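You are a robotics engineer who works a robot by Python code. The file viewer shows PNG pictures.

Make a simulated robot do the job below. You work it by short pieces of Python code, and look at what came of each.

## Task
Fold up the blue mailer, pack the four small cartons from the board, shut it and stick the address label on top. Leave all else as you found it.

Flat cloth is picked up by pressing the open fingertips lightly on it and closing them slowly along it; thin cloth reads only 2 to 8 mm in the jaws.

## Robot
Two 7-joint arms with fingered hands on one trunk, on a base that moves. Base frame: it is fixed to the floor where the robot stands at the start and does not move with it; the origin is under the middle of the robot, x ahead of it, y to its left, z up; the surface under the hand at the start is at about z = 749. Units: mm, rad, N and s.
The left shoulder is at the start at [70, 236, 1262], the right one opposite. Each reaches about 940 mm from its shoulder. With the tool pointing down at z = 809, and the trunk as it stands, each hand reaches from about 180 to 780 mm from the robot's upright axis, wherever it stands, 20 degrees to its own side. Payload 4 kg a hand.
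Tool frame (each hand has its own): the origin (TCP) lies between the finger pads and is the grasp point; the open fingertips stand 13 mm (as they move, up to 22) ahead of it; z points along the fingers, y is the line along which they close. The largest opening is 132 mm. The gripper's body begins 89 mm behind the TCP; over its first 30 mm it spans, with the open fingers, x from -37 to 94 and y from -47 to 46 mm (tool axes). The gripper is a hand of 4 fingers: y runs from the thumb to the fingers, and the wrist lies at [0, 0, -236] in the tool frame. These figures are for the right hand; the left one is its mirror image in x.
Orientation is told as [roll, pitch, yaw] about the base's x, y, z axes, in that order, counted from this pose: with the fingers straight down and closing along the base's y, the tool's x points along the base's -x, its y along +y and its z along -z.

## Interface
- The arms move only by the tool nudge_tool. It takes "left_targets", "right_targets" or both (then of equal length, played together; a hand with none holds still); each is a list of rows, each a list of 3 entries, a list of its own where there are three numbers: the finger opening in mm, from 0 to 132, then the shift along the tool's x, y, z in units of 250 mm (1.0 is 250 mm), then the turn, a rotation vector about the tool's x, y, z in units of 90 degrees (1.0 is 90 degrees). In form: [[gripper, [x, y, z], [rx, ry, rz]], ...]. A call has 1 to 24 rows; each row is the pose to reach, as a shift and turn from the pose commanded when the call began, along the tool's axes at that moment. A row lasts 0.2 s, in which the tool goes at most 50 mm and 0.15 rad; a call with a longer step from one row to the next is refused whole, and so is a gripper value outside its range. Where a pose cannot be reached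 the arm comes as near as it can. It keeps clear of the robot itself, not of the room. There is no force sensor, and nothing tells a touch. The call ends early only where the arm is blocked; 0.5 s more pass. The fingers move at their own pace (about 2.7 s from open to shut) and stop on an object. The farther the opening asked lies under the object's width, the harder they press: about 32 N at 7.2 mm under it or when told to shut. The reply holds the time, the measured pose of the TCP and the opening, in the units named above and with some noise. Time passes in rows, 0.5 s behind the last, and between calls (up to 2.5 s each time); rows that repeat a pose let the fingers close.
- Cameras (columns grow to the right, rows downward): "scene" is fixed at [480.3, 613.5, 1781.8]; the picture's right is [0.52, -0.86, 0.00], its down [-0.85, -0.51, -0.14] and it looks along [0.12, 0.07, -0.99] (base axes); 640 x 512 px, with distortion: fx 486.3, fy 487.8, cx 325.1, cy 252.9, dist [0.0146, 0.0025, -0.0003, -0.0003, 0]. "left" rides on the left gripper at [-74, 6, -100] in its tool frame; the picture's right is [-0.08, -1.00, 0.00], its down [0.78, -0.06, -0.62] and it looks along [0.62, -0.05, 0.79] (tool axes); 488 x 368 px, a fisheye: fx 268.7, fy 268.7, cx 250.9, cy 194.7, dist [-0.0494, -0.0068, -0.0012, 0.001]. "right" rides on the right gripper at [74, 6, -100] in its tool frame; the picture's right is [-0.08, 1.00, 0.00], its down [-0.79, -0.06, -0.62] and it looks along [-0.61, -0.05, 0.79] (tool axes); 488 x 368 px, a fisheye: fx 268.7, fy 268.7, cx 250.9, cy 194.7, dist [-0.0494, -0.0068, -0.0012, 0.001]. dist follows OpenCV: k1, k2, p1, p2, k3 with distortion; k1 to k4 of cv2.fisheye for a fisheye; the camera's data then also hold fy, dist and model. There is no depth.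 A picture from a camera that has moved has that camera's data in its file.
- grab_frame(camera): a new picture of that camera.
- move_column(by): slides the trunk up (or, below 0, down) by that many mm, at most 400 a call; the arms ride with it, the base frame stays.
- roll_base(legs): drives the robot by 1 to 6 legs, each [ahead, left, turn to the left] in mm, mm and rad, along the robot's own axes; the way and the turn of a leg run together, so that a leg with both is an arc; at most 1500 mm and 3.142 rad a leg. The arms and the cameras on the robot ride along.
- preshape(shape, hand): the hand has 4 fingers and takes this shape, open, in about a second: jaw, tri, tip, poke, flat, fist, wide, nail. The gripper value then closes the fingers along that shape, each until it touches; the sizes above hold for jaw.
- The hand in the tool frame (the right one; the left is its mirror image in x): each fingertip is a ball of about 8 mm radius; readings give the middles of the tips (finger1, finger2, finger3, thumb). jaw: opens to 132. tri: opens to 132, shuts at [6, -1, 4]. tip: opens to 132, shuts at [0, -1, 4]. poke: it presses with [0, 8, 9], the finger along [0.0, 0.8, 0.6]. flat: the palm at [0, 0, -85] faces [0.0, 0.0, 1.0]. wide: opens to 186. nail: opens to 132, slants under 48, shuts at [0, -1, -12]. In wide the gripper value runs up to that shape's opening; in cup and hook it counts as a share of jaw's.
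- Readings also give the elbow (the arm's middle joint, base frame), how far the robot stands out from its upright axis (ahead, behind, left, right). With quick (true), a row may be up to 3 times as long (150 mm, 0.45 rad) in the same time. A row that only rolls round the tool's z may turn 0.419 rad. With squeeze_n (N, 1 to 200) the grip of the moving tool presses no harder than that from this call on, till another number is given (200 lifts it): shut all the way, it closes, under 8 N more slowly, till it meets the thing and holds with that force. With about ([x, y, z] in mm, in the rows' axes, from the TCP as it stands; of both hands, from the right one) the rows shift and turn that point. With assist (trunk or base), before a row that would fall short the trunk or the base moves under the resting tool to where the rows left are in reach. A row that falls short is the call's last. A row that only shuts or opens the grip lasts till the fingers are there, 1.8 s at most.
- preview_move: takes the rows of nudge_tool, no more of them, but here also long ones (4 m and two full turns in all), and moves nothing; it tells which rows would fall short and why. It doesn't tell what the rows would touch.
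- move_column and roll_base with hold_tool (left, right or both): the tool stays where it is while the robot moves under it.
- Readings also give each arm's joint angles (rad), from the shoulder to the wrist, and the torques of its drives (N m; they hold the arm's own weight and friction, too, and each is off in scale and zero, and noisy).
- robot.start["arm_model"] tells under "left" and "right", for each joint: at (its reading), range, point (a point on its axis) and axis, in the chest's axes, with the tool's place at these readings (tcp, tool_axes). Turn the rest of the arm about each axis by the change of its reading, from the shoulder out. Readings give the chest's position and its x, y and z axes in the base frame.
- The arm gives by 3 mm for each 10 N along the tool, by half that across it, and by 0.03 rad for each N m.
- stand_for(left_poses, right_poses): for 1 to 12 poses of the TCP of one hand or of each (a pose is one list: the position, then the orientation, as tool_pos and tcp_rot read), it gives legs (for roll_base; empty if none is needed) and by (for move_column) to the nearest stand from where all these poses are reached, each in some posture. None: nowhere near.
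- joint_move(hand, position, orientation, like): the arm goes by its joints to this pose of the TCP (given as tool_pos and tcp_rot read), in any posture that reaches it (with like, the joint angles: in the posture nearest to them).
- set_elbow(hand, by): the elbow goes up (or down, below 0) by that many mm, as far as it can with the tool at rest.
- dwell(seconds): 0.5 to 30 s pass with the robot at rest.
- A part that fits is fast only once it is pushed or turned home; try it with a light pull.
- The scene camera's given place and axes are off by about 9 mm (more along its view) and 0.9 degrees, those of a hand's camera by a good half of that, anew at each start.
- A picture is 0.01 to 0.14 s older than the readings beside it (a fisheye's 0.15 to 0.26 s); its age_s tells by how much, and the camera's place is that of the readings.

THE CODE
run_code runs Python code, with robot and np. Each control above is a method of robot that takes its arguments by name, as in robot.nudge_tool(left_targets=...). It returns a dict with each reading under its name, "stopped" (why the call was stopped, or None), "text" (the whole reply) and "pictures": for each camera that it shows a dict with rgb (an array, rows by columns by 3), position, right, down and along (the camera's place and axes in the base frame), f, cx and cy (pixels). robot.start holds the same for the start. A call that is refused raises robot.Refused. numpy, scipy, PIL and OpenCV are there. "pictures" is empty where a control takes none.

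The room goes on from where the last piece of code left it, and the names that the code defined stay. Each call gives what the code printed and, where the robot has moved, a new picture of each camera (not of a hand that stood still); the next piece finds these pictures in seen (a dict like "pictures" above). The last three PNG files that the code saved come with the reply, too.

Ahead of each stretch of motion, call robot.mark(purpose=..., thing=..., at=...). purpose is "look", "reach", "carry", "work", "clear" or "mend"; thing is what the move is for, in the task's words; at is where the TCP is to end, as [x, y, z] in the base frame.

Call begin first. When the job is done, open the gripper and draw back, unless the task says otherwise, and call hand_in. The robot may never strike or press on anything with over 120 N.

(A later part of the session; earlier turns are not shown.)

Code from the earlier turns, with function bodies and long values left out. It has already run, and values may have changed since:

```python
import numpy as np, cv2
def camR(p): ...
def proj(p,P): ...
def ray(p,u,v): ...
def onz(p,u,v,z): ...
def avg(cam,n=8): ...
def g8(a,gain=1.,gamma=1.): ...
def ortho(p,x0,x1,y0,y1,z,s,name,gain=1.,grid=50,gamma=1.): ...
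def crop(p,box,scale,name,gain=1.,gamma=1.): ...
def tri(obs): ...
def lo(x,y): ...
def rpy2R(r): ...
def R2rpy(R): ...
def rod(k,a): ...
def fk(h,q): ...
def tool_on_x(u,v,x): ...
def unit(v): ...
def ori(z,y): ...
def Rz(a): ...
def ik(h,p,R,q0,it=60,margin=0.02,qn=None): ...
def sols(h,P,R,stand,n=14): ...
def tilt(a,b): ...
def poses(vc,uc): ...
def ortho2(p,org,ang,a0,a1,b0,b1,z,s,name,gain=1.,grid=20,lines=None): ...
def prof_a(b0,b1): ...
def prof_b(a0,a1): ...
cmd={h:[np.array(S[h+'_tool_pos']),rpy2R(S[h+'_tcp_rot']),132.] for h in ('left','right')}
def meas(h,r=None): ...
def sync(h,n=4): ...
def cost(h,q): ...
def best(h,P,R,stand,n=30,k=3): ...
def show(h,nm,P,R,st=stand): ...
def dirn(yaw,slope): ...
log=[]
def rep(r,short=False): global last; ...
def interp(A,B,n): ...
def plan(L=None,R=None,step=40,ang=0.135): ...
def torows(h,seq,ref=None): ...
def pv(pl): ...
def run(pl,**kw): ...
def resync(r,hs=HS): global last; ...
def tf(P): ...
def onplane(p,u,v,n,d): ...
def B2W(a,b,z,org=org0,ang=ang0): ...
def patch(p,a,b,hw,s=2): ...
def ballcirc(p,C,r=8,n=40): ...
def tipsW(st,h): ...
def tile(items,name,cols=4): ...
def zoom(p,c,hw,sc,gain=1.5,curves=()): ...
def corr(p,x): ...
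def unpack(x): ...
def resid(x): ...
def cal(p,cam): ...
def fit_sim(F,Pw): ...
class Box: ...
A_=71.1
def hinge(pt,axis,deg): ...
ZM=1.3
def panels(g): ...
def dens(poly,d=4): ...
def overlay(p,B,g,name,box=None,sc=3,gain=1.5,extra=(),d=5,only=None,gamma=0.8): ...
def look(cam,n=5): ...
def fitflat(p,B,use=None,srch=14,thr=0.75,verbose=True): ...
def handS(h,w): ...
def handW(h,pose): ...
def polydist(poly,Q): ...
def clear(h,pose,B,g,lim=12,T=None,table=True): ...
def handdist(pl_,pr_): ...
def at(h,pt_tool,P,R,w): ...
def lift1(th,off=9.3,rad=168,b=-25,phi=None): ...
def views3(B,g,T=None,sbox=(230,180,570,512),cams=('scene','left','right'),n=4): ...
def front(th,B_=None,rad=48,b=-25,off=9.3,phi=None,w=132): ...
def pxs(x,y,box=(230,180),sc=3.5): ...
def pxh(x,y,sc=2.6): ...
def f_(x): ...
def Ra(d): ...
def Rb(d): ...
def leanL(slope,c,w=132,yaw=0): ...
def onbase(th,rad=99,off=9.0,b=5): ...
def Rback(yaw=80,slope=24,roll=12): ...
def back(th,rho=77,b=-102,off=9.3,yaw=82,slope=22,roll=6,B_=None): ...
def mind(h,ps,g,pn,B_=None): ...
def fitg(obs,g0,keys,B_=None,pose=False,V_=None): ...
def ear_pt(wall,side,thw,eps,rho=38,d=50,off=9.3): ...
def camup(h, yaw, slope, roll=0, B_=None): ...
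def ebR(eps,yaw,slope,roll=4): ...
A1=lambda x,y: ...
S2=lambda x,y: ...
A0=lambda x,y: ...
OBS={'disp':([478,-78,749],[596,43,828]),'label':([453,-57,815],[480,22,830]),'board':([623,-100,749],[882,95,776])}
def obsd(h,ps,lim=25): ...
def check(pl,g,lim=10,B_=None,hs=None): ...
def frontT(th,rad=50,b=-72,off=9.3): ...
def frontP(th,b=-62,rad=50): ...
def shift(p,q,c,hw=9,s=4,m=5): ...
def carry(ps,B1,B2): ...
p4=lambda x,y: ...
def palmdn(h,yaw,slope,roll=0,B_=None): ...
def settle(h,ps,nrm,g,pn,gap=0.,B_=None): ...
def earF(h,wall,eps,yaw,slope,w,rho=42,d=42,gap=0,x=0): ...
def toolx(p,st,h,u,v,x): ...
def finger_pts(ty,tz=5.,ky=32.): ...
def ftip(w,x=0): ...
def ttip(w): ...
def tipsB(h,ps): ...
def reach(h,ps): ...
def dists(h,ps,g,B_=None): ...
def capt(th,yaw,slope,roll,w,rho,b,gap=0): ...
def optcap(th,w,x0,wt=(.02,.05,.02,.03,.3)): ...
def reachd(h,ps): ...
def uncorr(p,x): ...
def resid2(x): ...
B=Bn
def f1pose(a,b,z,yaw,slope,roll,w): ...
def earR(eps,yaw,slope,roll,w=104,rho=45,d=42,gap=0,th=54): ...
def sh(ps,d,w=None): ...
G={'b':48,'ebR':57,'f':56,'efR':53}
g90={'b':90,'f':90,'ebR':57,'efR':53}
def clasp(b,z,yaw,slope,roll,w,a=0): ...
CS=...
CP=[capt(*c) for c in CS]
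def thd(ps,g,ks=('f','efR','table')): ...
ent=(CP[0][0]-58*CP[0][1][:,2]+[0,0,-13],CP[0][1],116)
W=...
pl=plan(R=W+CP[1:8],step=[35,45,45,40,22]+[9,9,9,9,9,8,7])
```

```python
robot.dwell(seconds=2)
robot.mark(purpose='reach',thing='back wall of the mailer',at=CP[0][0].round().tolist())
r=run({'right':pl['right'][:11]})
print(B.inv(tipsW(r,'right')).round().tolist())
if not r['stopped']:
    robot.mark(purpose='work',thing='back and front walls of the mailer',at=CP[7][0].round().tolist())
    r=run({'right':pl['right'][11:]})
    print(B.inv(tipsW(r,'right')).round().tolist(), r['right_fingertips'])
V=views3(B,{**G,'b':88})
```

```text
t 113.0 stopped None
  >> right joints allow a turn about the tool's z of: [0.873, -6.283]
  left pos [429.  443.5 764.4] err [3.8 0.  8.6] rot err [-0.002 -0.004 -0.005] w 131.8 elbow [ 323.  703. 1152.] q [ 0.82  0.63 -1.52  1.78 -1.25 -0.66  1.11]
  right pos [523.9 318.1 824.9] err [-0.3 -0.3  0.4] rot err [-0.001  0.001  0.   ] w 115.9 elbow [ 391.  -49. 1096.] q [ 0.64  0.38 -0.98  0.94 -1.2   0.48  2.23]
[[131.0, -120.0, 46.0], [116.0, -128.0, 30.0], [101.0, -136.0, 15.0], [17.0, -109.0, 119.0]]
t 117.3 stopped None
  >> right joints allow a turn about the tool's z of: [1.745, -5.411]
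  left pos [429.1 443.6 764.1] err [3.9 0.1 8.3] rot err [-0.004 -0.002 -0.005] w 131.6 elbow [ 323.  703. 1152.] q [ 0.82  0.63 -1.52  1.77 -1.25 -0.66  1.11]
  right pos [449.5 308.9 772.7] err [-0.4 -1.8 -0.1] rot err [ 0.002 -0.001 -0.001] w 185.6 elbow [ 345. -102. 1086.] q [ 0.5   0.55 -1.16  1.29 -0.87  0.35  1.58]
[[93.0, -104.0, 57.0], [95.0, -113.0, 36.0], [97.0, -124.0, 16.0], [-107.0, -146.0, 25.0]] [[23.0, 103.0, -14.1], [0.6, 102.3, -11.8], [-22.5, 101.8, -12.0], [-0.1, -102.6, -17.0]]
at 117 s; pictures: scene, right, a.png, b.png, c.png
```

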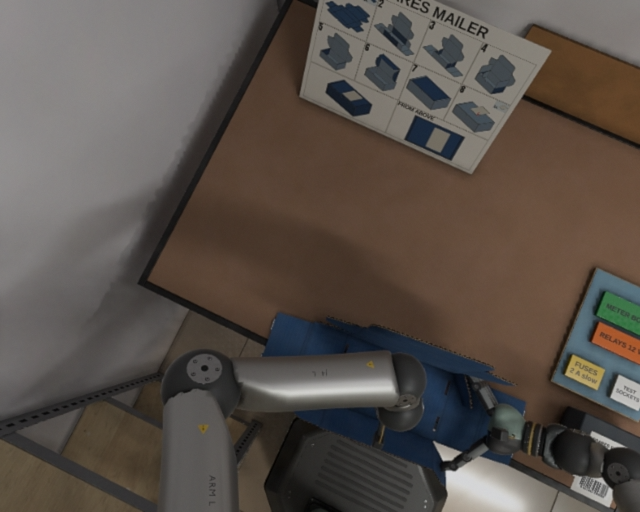

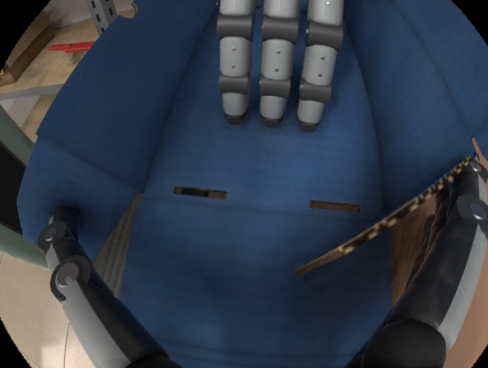

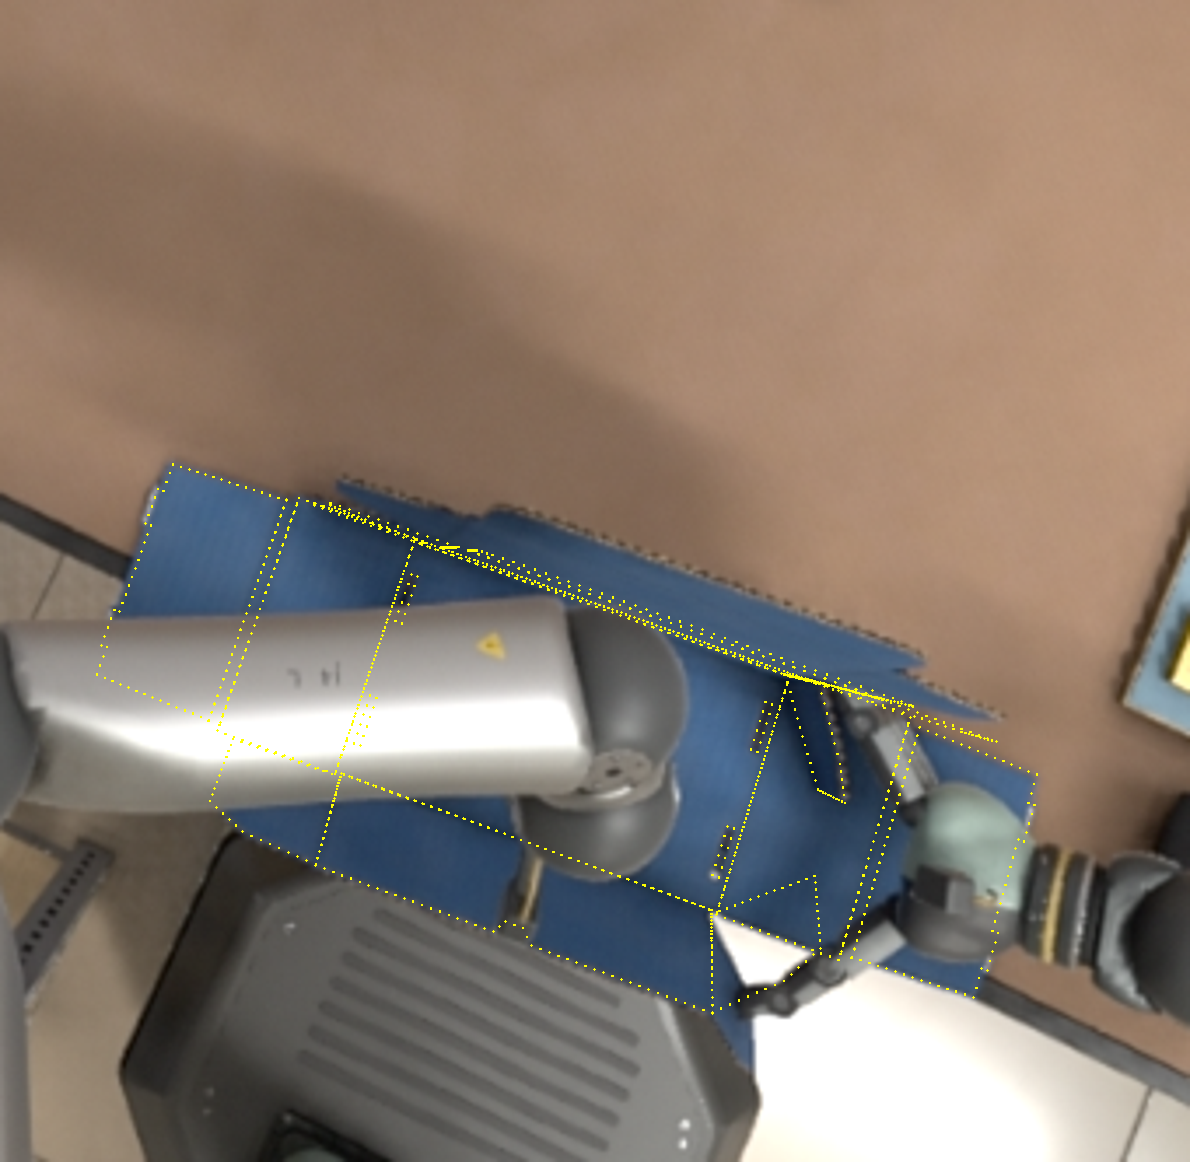

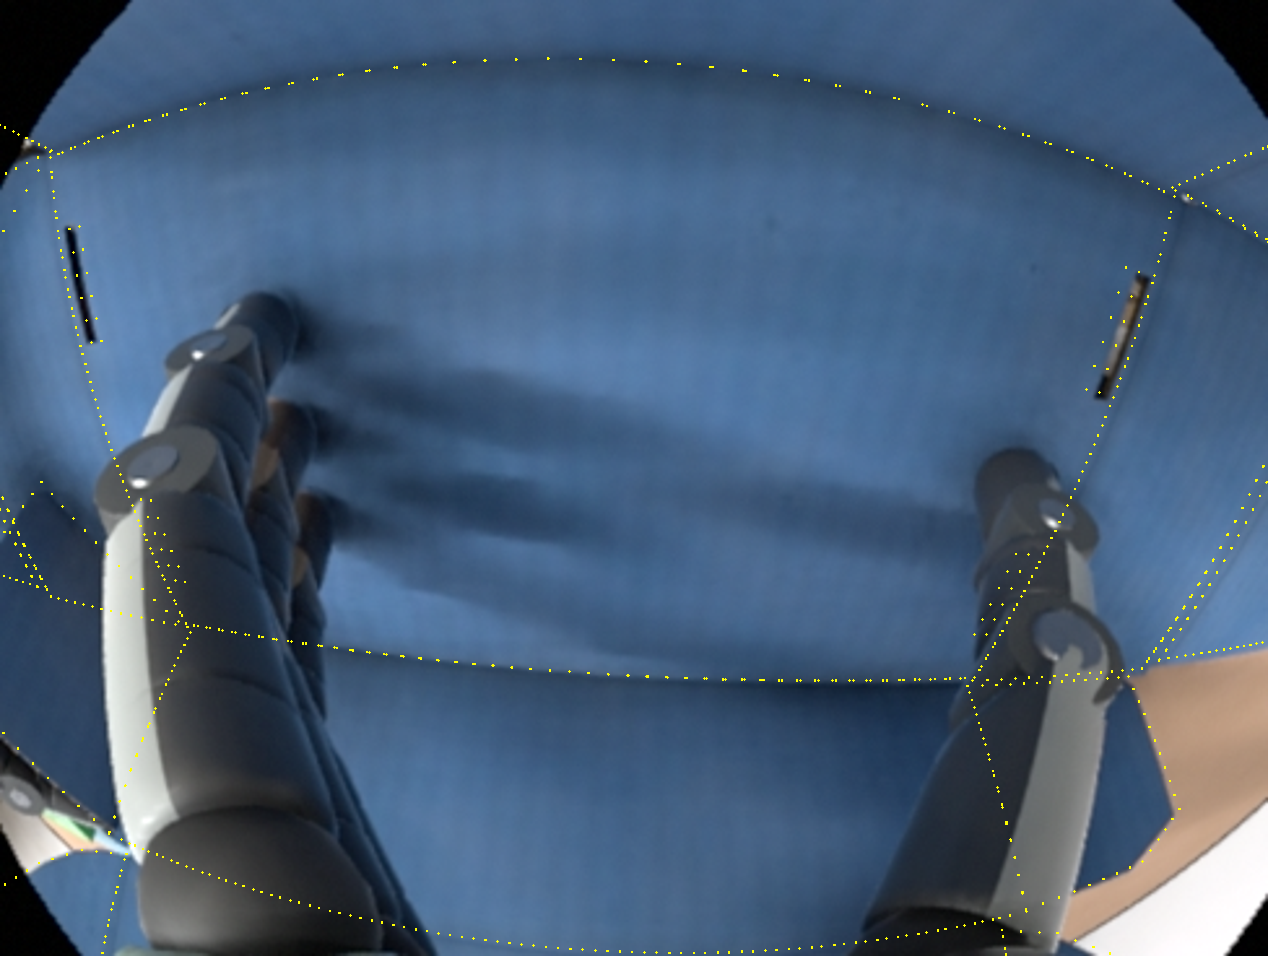

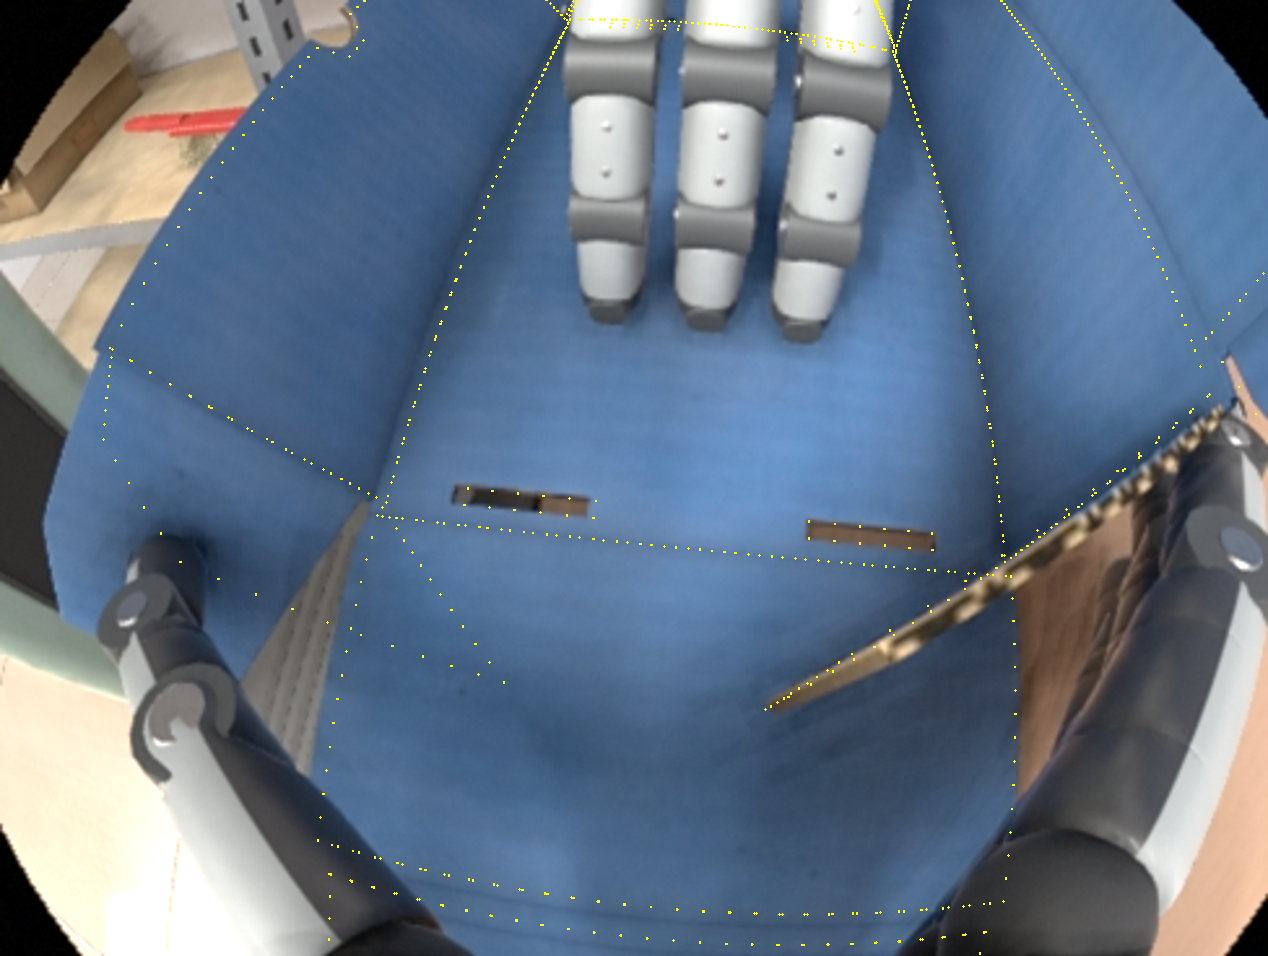

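```python
for r_ in log[-9:]: print(r_['time_s'],r_['right_width'],r_['right_fingertips'])
def Ry(t): t=np.radians(t); return np.array([[np.cos(t),0,np.sin(t)],[0,1,0],[-np.sin(t),0,np.cos(t)]])
def wallpose(ps,wall,th):
    # ps given for the wall at 90 deg -> the same for the wall at th
    s=1 if wall=='f' else -1; hp=B.p(-s*A_,0,ZM); Rr=B.R@Ry(s*(th-90))@B.R.T
    return (hp+Rr@(ps[0]-hp),Rr@ps[1],ps[2])
def eps_of(h,ps,g,nm,lo=0,hi=178):
    # smallest ear angle from which on the fingers are clear, coming from inside
    n,C,r_=handW(h,ps); Q=B.inv(C); m=np.char.startswith(np.array(n),'f')
    for e in np.arange(hi,lo,-1.):
        d=polydist(panels({**g,nm:e})[nm],Q[m])-r_[m]-1.3
        if d.min()<0: return e,np.array(n)[m][d.argmin()]
    return None
def pinchF(th,b,w,rho=40,yaw=90,slope=22,off=0):
    R=camup('right',yaw,slope,0)
    return wallpose(at('right',ttip(w),B.p(-A_-1.35-10+off,b,ZM+rho),R,w),'f',th)
def earM(eps,th,yaw,slope,roll,w,rho=38,d=42,gap=0):
    c=ear_pt('f','R',th,eps,rho,d); nrm=c-ear_pt('f','R',th,eps,rho,d,off=0)
    return settle('right',at('right',ftip(w,0),B.p(c),camup('right',yaw,slope,roll),w),nrm,{**G,'f':th,'efR':eps},['efR'],gap)
G={'b':52,'ebR':57,'f':53,'efR':0}
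S=[('e',0,53,(55,22,10,50),12),('e',25,56,(60,22,12,48),0),('e',55,58,(70,22,16,46),0),('e',85,60,(78,22,22,44),0)]
PS=[earM(e,th,*o,gap=g) for _,e,th,o,g in S]; TH_=[s[2] for s in S]
for th,b,w in ((64,-108,38),(76,-95,28),(90,-88,14),(102,-87,8),(114,-87,6)): PS.append(pinchF(th,b,w)); TH_.append(th)
for ps,th in zip(PS,TH_):
    e=eps_of('right',ps,{**G,'f':th},'efR'); g={**G,'f':th,'efR':e[0] if e else 0}
    print(th,e,B.inv(ps[0]).round(),tipsB('right',ps),'\n    ',clear('right',ps,B,g,lim=12),obsd('right',ps),reach('right',ps)[:2],handdist(cmd['left'],ps),'| L:',clear('left',(*meas('left'),132),B,g,lim=14,table=False))
```

```text
83.6 11.8 [[22.4, 13.7, 5.7], [-0.2, 14.1, 5.8], [-23.9, 14.5, 4.7], [0.6, -15.2, 3.2]]
88.2 86.6 [[23.3, 51.0, 5.2], [-0.1, 51.7, 5.7], [-23.4, 51.4, 4.9], [-0.2, -52.2, 4.5]]
92.7 163.9 [[22.4, 89.2, -4.7], [0.2, 87.5, -4.2], [-22.7, 87.8, -4.6], [0.2, -91.4, -7.0]]
95.9 185.3 [[23.1, 112.5, -23.0], [0.8, 102.6, -13.1], [-23.6, 102.1, -13.0], [0.2, -103.1, -15.7]]
101.5 104.7 [[22.9, 60.2, 4.2], [0.5, 61.1, 5.1], [-22.9, 61.2, 5.3], [0.0, -61.7, 3.7]]
104.5 103.8 [[22.9, 60.2, 4.2], [-0.5, 60.1, 4.4], [-22.9, 61.2, 5.3], [0.0, -61.7, 3.7]]
108.2 104.2 [[22.9, 60.2, 4.2], [-0.5, 60.1, 4.4], [-22.9, 61.2, 5.3], [0.0, -61.7, 3.7]]
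113.0 115.9 [[23.4, 65.6, 4.4], [0.2, 66.6, 5.2], [-22.7, 67.1, 4.9], [0.0, -67.6, 3.6]]
117.3 185.6 [[23.0, 103.0, -14.1], [0.6, 102.3, -11.8], [-22.5, 101.8, -12.0], [-0.1, -102.6, -17.0]]
53 None [-157. -144.    3.] {'f1tip': [-125.0, -148.0, 28.0], 'f2tip': [-127.0, -157.0, 7.0], 'f3tip': [-129.0, -166.0, -14.0], 'thtip': [-185.0, -123.0, -4.0]} 
       (485, 0.0) ('f1', 'f1tip', 121) | L: f1tip/base:-1 f2tip/base:-1 f3tip/base:-0 thtip/base:1 f1/base:5 f2/base:5 f3/base:5
56 (np.float64(24.0), np.str_('f1tip')) [-126. -154.   26.] {'f1tip': [-96.0, -153.0, 51.0], 'f2tip': [-96.0, -163.0, 31.0], 'f3tip': [-96.0, -173.0, 10.0], 'thtip': [-155.0, -136.0, 18.0]} 
     f1tip/efR:-1 f1/efR:-0  (470, 0.0001) ('f1', 'f1tip', 109) | L: f1tip/base:-1 f2tip/base:-1 f3tip/base:-0 thtip/base:1 f1/base:5 f2/base:5 f3/base:5
58 (np.float64(54.0), np.str_('f1tip')) [-104. -154.   39.] {'f1tip': [-76.0, -147.0, 66.0], 'f2tip': [-73.0, -157.0, 45.0], 'f3tip': [-70.0, -167.0, 25.0], 'thtip': [-133.0, -143.0, 29.0]} 
     f1tip/efR:-1 f1/efR:2  (476, 0.0) ('f1', 'f1tip', 98) | L: f1tip/base:-1 f2tip/base:-1 f3tip/base:-0 thtip/base:1 f1/base:5 f2/base:5 f3/base:5
60 (np.float64(85.0), np.str_('f1tip')) [ -84. -140.   46.] {'f1tip': [-62.0, -128.0, 74.0], 'f2tip': [-55.0, -138.0, 54.0], 'f3tip': [-49.0, -147.0, 35.0], 'thtip': [-114.0, -135.0, 33.0]} 
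     f1tip/efR:-0 f1/efR:4 f2tip/efR:10  (489, 0.0003) ('f1', 'f1tip', 79) | L: f1tip/base:-1 f2tip/base:-1 f3tip/base:-0 thtip/base:1 f1/base:5 f2/base:5 f3/base:5
64 (np.float64(121.0), np.str_('f1tip')) [ -73. -112.   46.] {'f1tip': [-58.0, -98.0, 76.0], 'f2tip': [-48.0, -107.0, 56.0], 'f3tip': [-39.0, -116.0, 37.0], 'thtip': [-99.0, -108.0, 32.0]} 
     f1tip/efR:-0 thtip/f:2 th/f:4 th/efR:4 thtip/efR:4 f1/efR:5 f2tip/efR:7  (504, 0.0002) ('f1', 'f2tip', 50) | L: f1tip/base:-1 f2tip/base:-1 f3tip/base:-0 thtip/base:1 f1/base:5 f2/base:5 f3/base:5
76 (np.float64(142.0), np.str_('f1tip')) [-69. -99.  45.] {'f1tip': [-52.0, -85.0, 69.0], 'f2tip': [-47.0, -94.0, 48.0], 'f3tip': [-42.0, -103.0, 27.0], 'thtip': [-92.0, -95.0, 37.0]} 
     f1tip/efR:-0 thtip/f:2 th/f:4 f1/efR:5 f2tip/efR:5 th/efR:9 f2/efR:11 wrist/label:23 (508, 0.0) ('f1', 'f2tip', 36) | L: f1tip/base:-1 f2tip/base:-1 f3tip/base:-0 thtip/base:1 f1/efR:2 f1tip/efR:2 f1/base:5
90 (np.float64(163.0), np.str_('f1tip')) [-65. -92.  43.] {'f1tip': [-50.0, -78.0, 62.0], 'f2tip': [-50.0, -87.0, 41.0], 'f3tip': [-50.0, -96.0, 20.0], 'thtip': [-82.0, -88.0, 41.0]} 
     f1tip/efR:-0 thtip/f:2 f2tip/efR:2 th/f:4 f1/efR:5 f3tip/efR:5 f2/efR:7 wrist/disp:20 wrist/label:17 (522, 0.0) ('f1', 'f1tip', 27) | L: f1tip/base:-1 f2tip/base:-1 f3tip/base:-0 thtip/base:1 f1/base:5 f2/base:5 f3/base:5
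102 (np.float64(171.0), np.str_('f1tip')) [-60. -91.  41.] {'f1tip': [-44.0, -77.0, 58.0], 'f2tip': [-49.0, -86.0, 37.0], 'f3tip': [-53.0, -95.0, 16.0], 'thtip': [-74.0, -87.0, 43.0]} 
     f1tip/efR:-1 f2tip/efR:1 f3tip/efR:2 thtip/f:2 f1/efR:4 th/f:4 f2/efR:5 wrist/disp:9 wrist/label:13 (542, 0.0002) ('f1', 'f1tip', 23) | L: f1tip/base:-1 f2tip/base:-1 f3tip/base:-0 thtip/base:1 f1/base:5 f2/base:5 f3/base:5
114 (np.float64(174.0), np.str_('f1tip')) [-53. -91.  39.] {'f1tip': [-35.0, -77.0, 52.0], 'f2tip': [-43.0, -86.0, 32.0], 'f3tip': [-52.0, -95.0, 13.0], 'thtip': [-65.0, -87.0, 42.0]} 
     f1tip/efR:-1 f2tip/efR:0 f3/base:0 f3tip/efR:1 f3/oR:1 thtip/f:2 f3tip/base:2 wrist/disp:1 wrist/label:7 (568, 0.0) ('f1', 'f1tip', 18) | L: f1tip/base:-1 f2tip/base:-1 f3tip/base:-0 thtip/base:1 f1/f:5 f1/base:5 f2/base:5
at 117 s; pictures: none, as the robot has not moved
```

```python
PS=PS[:4]+[pinchF(64,-108,38,rho=38,off=2),pinchF(68,-103,35,rho=38,off=2)]; TH_=TH_[:4]+[64,68]
ps=PS[-1]; e=eps_of('right',ps,{**G,'f':68},'efR'); print(e,tipsB('right',ps),clear('left',(*meas('left'),132),B,{**G,'f':68,'efR':e[0]},lim=14,table=False))
W=[(B.p(14,-160,52),camup('right',96,27,-4),165),(B.p(-10,-205,80),camup('right',90,25,-3),120),(B.p(-125,-215,68),camup('right',76,23,3),60),(B.p(-172,-185,22),camup('right',62,22,8),50),PS[0]]
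pl=plan(R=W,step=[18,30,40,35,25]); print(len(pl['right']),[round(p[2]) for p in pl['right']])
check(pl,lambda i:{**G,'b':[80,68,58,52][min(i,3)]},lim=14)
print('with slow closing'); ws=186-4*np.arange(1,len(pl['right'])+1)
check({'right':[(p[0],p[1],max(p[2],w_)) for p,w_ in zip(pl['right'],ws)]},lambda i:{**G,'b':[80,68,58,52][min(i,3)]},lim=14)
print(robot.preview_move(right_targets=torows('right',pl['right']))['text'])
```

```text
(np.float64(127.0), np.str_('f1tip')) {'f1tip': [-53.0, -93.0, 72.0], 'f2tip': [-45.0, -102.0, 53.0], 'f3tip': [-37.0, -111.0, 33.0], 'thtip': [-94.0, -103.0, 33.0]} f1tip/base:-1 f2tip/base:-1 f3tip/base:-0 thtip/base:1 f1/base:5 f2/base:5 f3/base:5
14 [181, 176, 170, 165, 142, 120, 100, 80, 60, 57, 53, 50, 50, 50]
0 R: th/efR:-8 thtip/efR:-6 f1/ebR:1 f1/b:1 wrist/disp:14
1 R: thtip/efR:-1 f1tip/ebR:1 f1tip/b:1 f1/ebR:2 wrist/disp:19
2 R: f1tip/ebR:4 f1/ebR:6 f1tip/wR:10 thtip/efR:10 wrist/disp:23
3 R: f1tip/ebR:10 f1/ebR:12 
5 R:  palm/disp:21
6 R:  palm/disp:13 palm/label:23
7 R:  palm/label:20
13 R: f1/efR:12 
with slow closing
0 R: th/efR:-9 thtip/efR:-6 f1/b:1 f1/ebR:1 wrist/disp:14
1 R: thtip/efR:-2 f1tip/ebR:2 f1tip/b:2 th/efR:2 wrist/disp:19
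2 R: f1tip/ebR:6 f1/ebR:8 f1tip/wR:9 thtip/efR:9 wrist/disp:23
3 R: f1tip/ebR:13 
5 R:  palm/disp:21
6 R:  palm/disp:13 palm/label:23
7 R:  palm/label:20
12 R: f1tip/efR:-2 f1/efR:-0 f2tip/efR:7 f2/efR:11 
13 R: f1/efR:-9 f1tip/efR:-6 f2tip/efR:1 f2/efR:3 
every row is in reach
right fingertips at the last pose, as now bent (base frame): [[398.0, 215.0, 795.0], [398.0, 208.0, 773.0], [398.0, 198.0, 752.0], [206.0, 272.0, 742.0]]
at 117 s; pictures: scene
```

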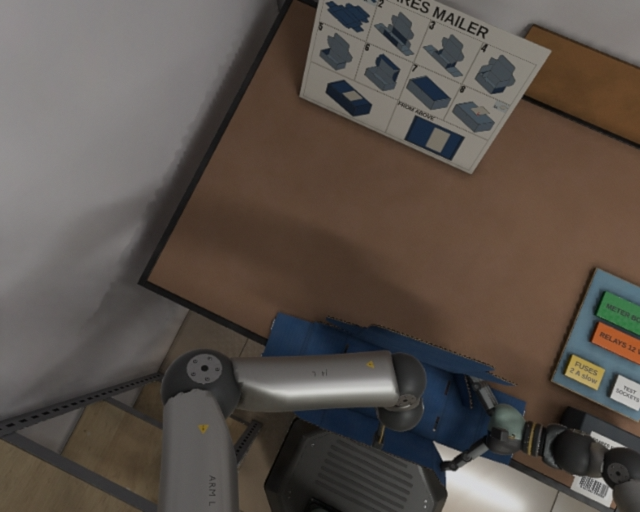

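```python
W=[(B.p(14,-160,54),camup('right',96,27,-4),160),(B.p(-10,-205,88),camup('right',90,25,-3),100),(B.p(-128,-215,76),camup('right',76,23,3),50),(B.p(-172,-187,22),camup('right',62,22,8),50)]
pl=plan(R=W,step=[18,30,40,36])
robot.mark(purpose='mend',thing='front right ear of the mailer',at=W[-1][0].round().tolist())
r=run(pl); print(len(pl['right']))
print(B.inv(tipsW(r,'right')).round().tolist())
V=views3(B,G)
```

```text
t 120.7 stopped None
  >> right joints allow a turn about the tool's z of: [1.92, -4.887]
  left pos [429.2 443.5 764.1] err [4.  0.  8.3] rot err [-0.003  0.    -0.004] w 131.6 elbow [ 326.  706. 1152.] q [ 0.82  0.62 -1.52  1.77 -1.25 -0.65  1.11]
  right pos [303.2 206.6 771.9] err [ 1.3 -1.1  0.6] rot err [0.001 0.005 0.001] w 62.7 elbow [ 130. -224. 1122.] q [-0.37  0.88 -0.89  1.76 -0.1   0.36  1.55]
13
[[-136.0, -190.0, 46.0], [-138.0, -199.0, 25.0], [-139.0, -208.0, 4.0], [-210.0, -165.0, 16.0]]
at 121 s; pictures: scene, right, a.png, b.png, c.png
```

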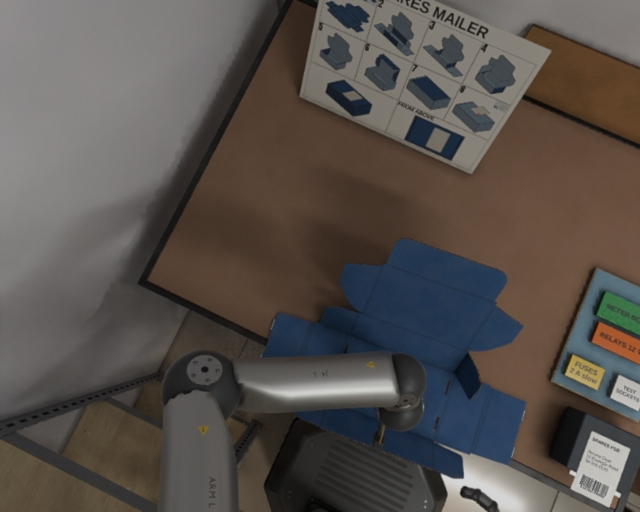

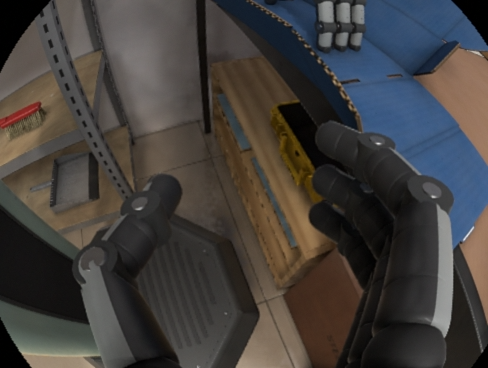

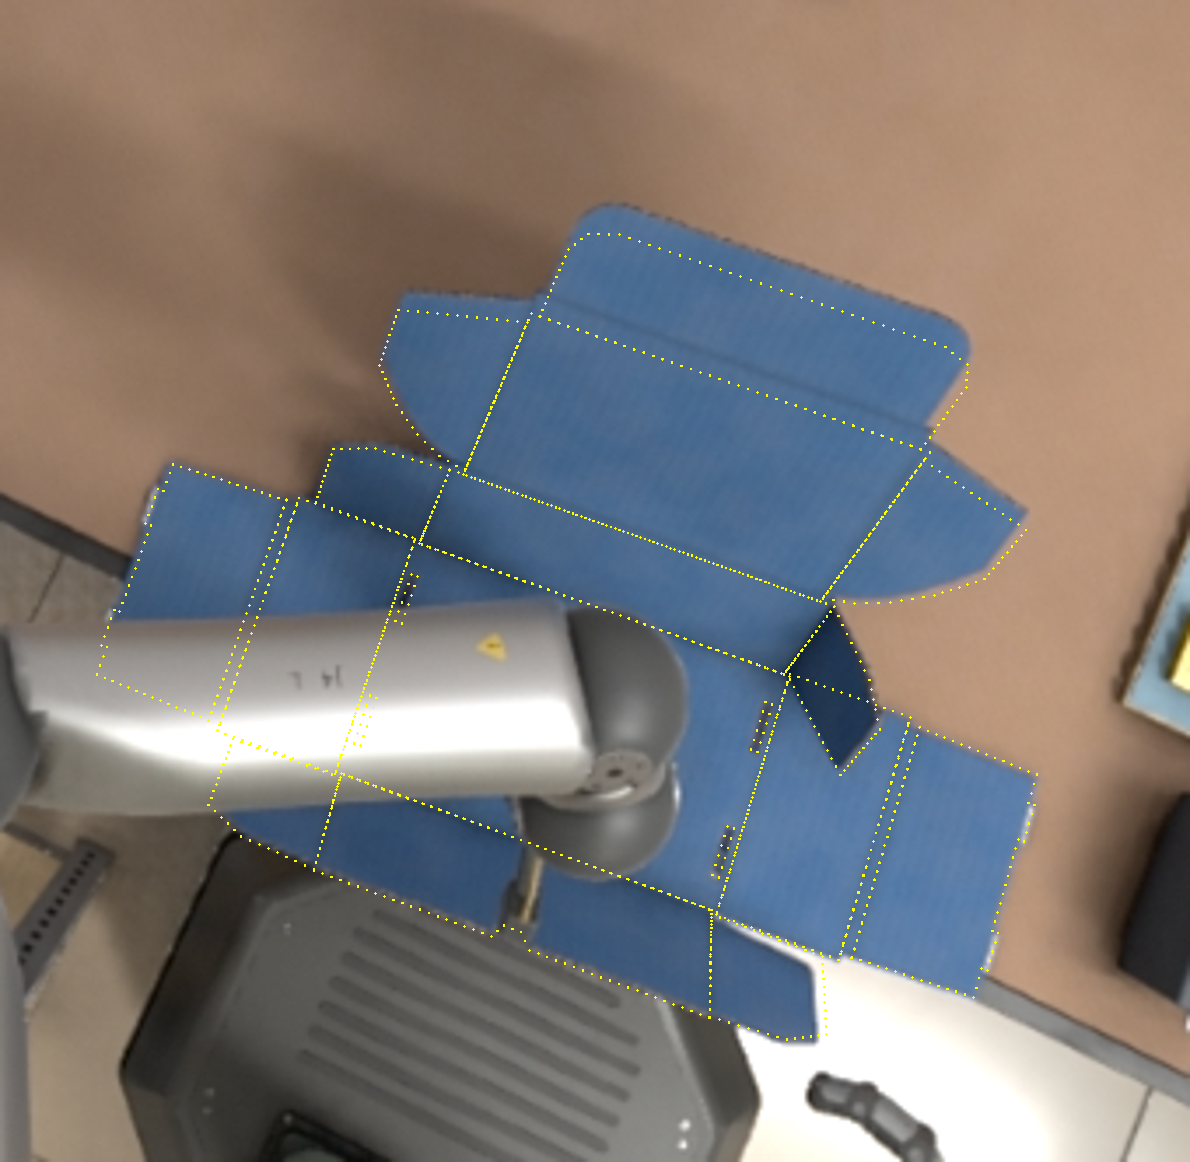

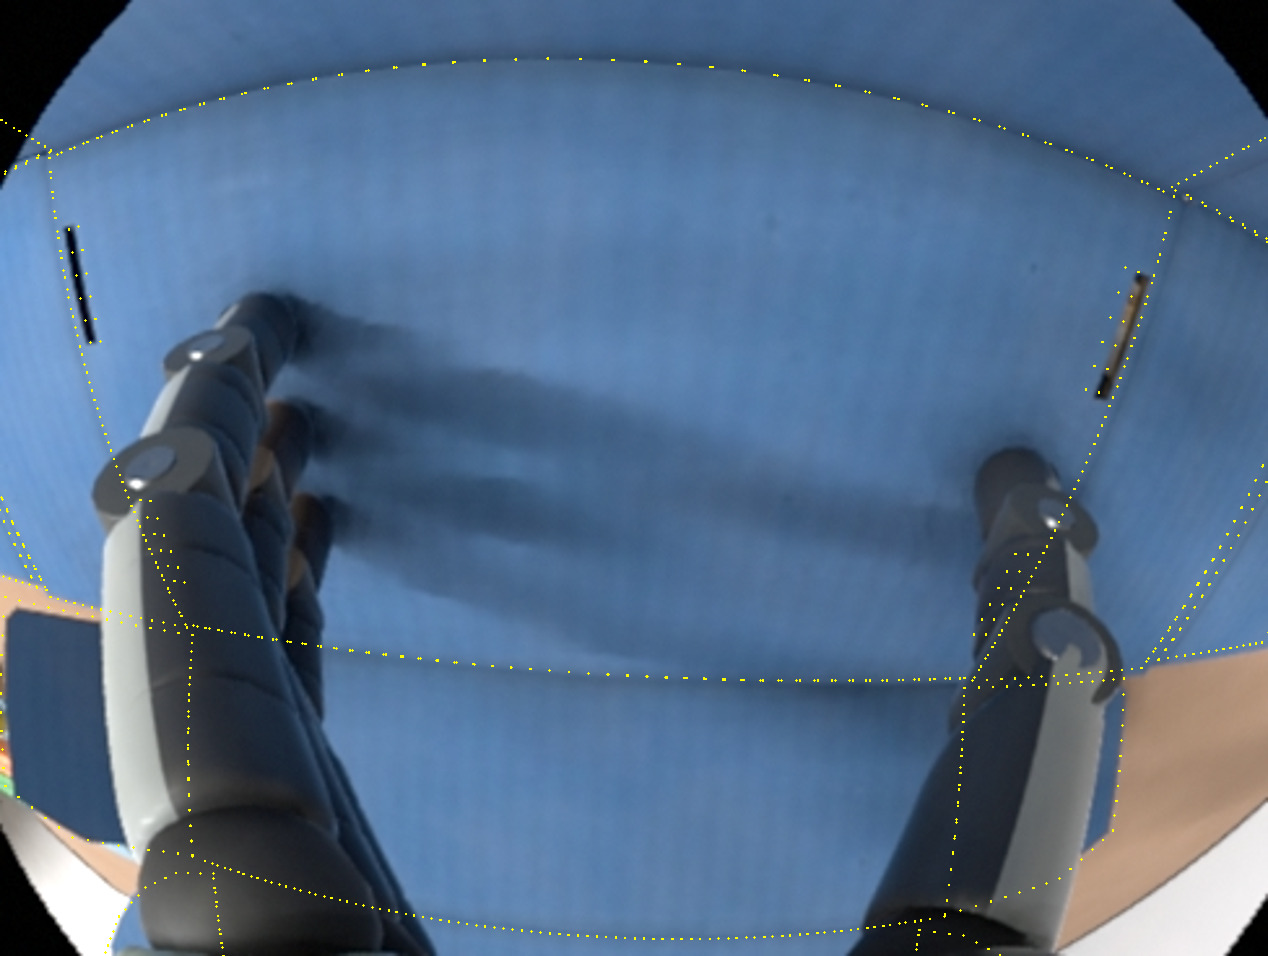

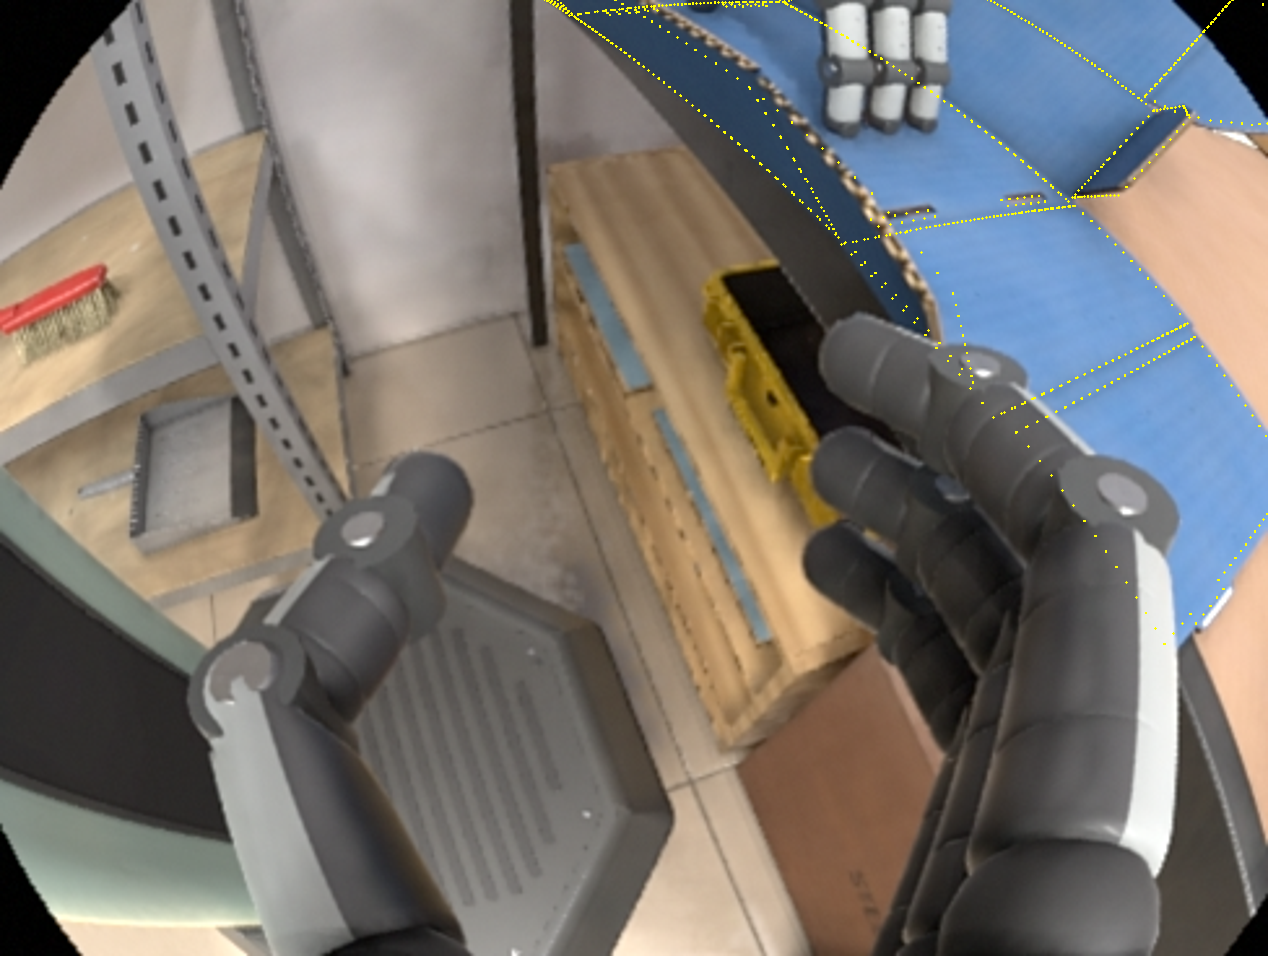

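```python
G={'b':48,'ebR':57,'f':53.5,'efR':-8}
p0=sh(PS[0],(0,-6,6))
pl=plan(R=[p0]+PS[1:],step=[22,18,16,16,12,8]); print(len(pl['right']))
check({'right':pl['right'][:3]},G,lim=12)
robot.mark(purpose='mend',thing='front right ear of the mailer',at=PS[-1][0].round().tolist())
r=run(pl)
print(B.inv(tipsW(r,'right')).round().tolist())
r=robot.dwell(seconds=2.5); rep(r)
V=views3(B,{**G,'f':68,'efR':125})
```

```text
12
0 R: f1/efR:9 f1tip/efR:10 
1 R: f1/efR:2 f1tip/efR:9 
2 R: f1/efR:-9 f1tip/efR:-8 f2/efR:-4 f2tip/efR:4 
t 123.8 stopped None
  >> right joints allow a turn about the tool's z of: [2.094, -5.061]
  left pos [429.2 443.4 764.1] err [ 4.  -0.1  8.3] rot err [-0.005 -0.001 -0.004] w 131.6 elbow [ 325.  701. 1152.] q [ 0.82  0.63 -1.52  1.77 -1.25 -0.66  1.11]
  right pos [386.5 306.  794.6] err [-0.5 -0.7  0.6] rot err [ 0.001 -0.006  0.001] w 29.0 elbow [ 248. -165. 1076.] q [ 0.15  0.71 -1.05  1.61 -0.52  0.32  1.33]
[[-57.0, -95.0, 72.0], [-49.0, -103.0, 52.0], [-41.0, -112.0, 33.0], [-87.0, -106.0, 37.0]]
t 126.5 stopped None
  left pos [429.2 443.6 764.1] err [4.  0.1 8.3] rot err [-0.003 -0.001 -0.004] w 131.5 elbow [ 324.  700. 1152.] q [ 0.82  0.62 -1.52  1.77 -1.25 -0.66  1.11]
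  right pos [386.9 306.2 794.8] err [-0.1 -0.5  0.8] rot err [ 0.    -0.007 -0.002] w 28.5 elbow [ 248. -165. 1076.] q [ 0.15  0.71 -1.05  1.61 -0.52  0.32  1.33]
at 127 s; pictures: scene, right, a.png, b.png, c.png
```

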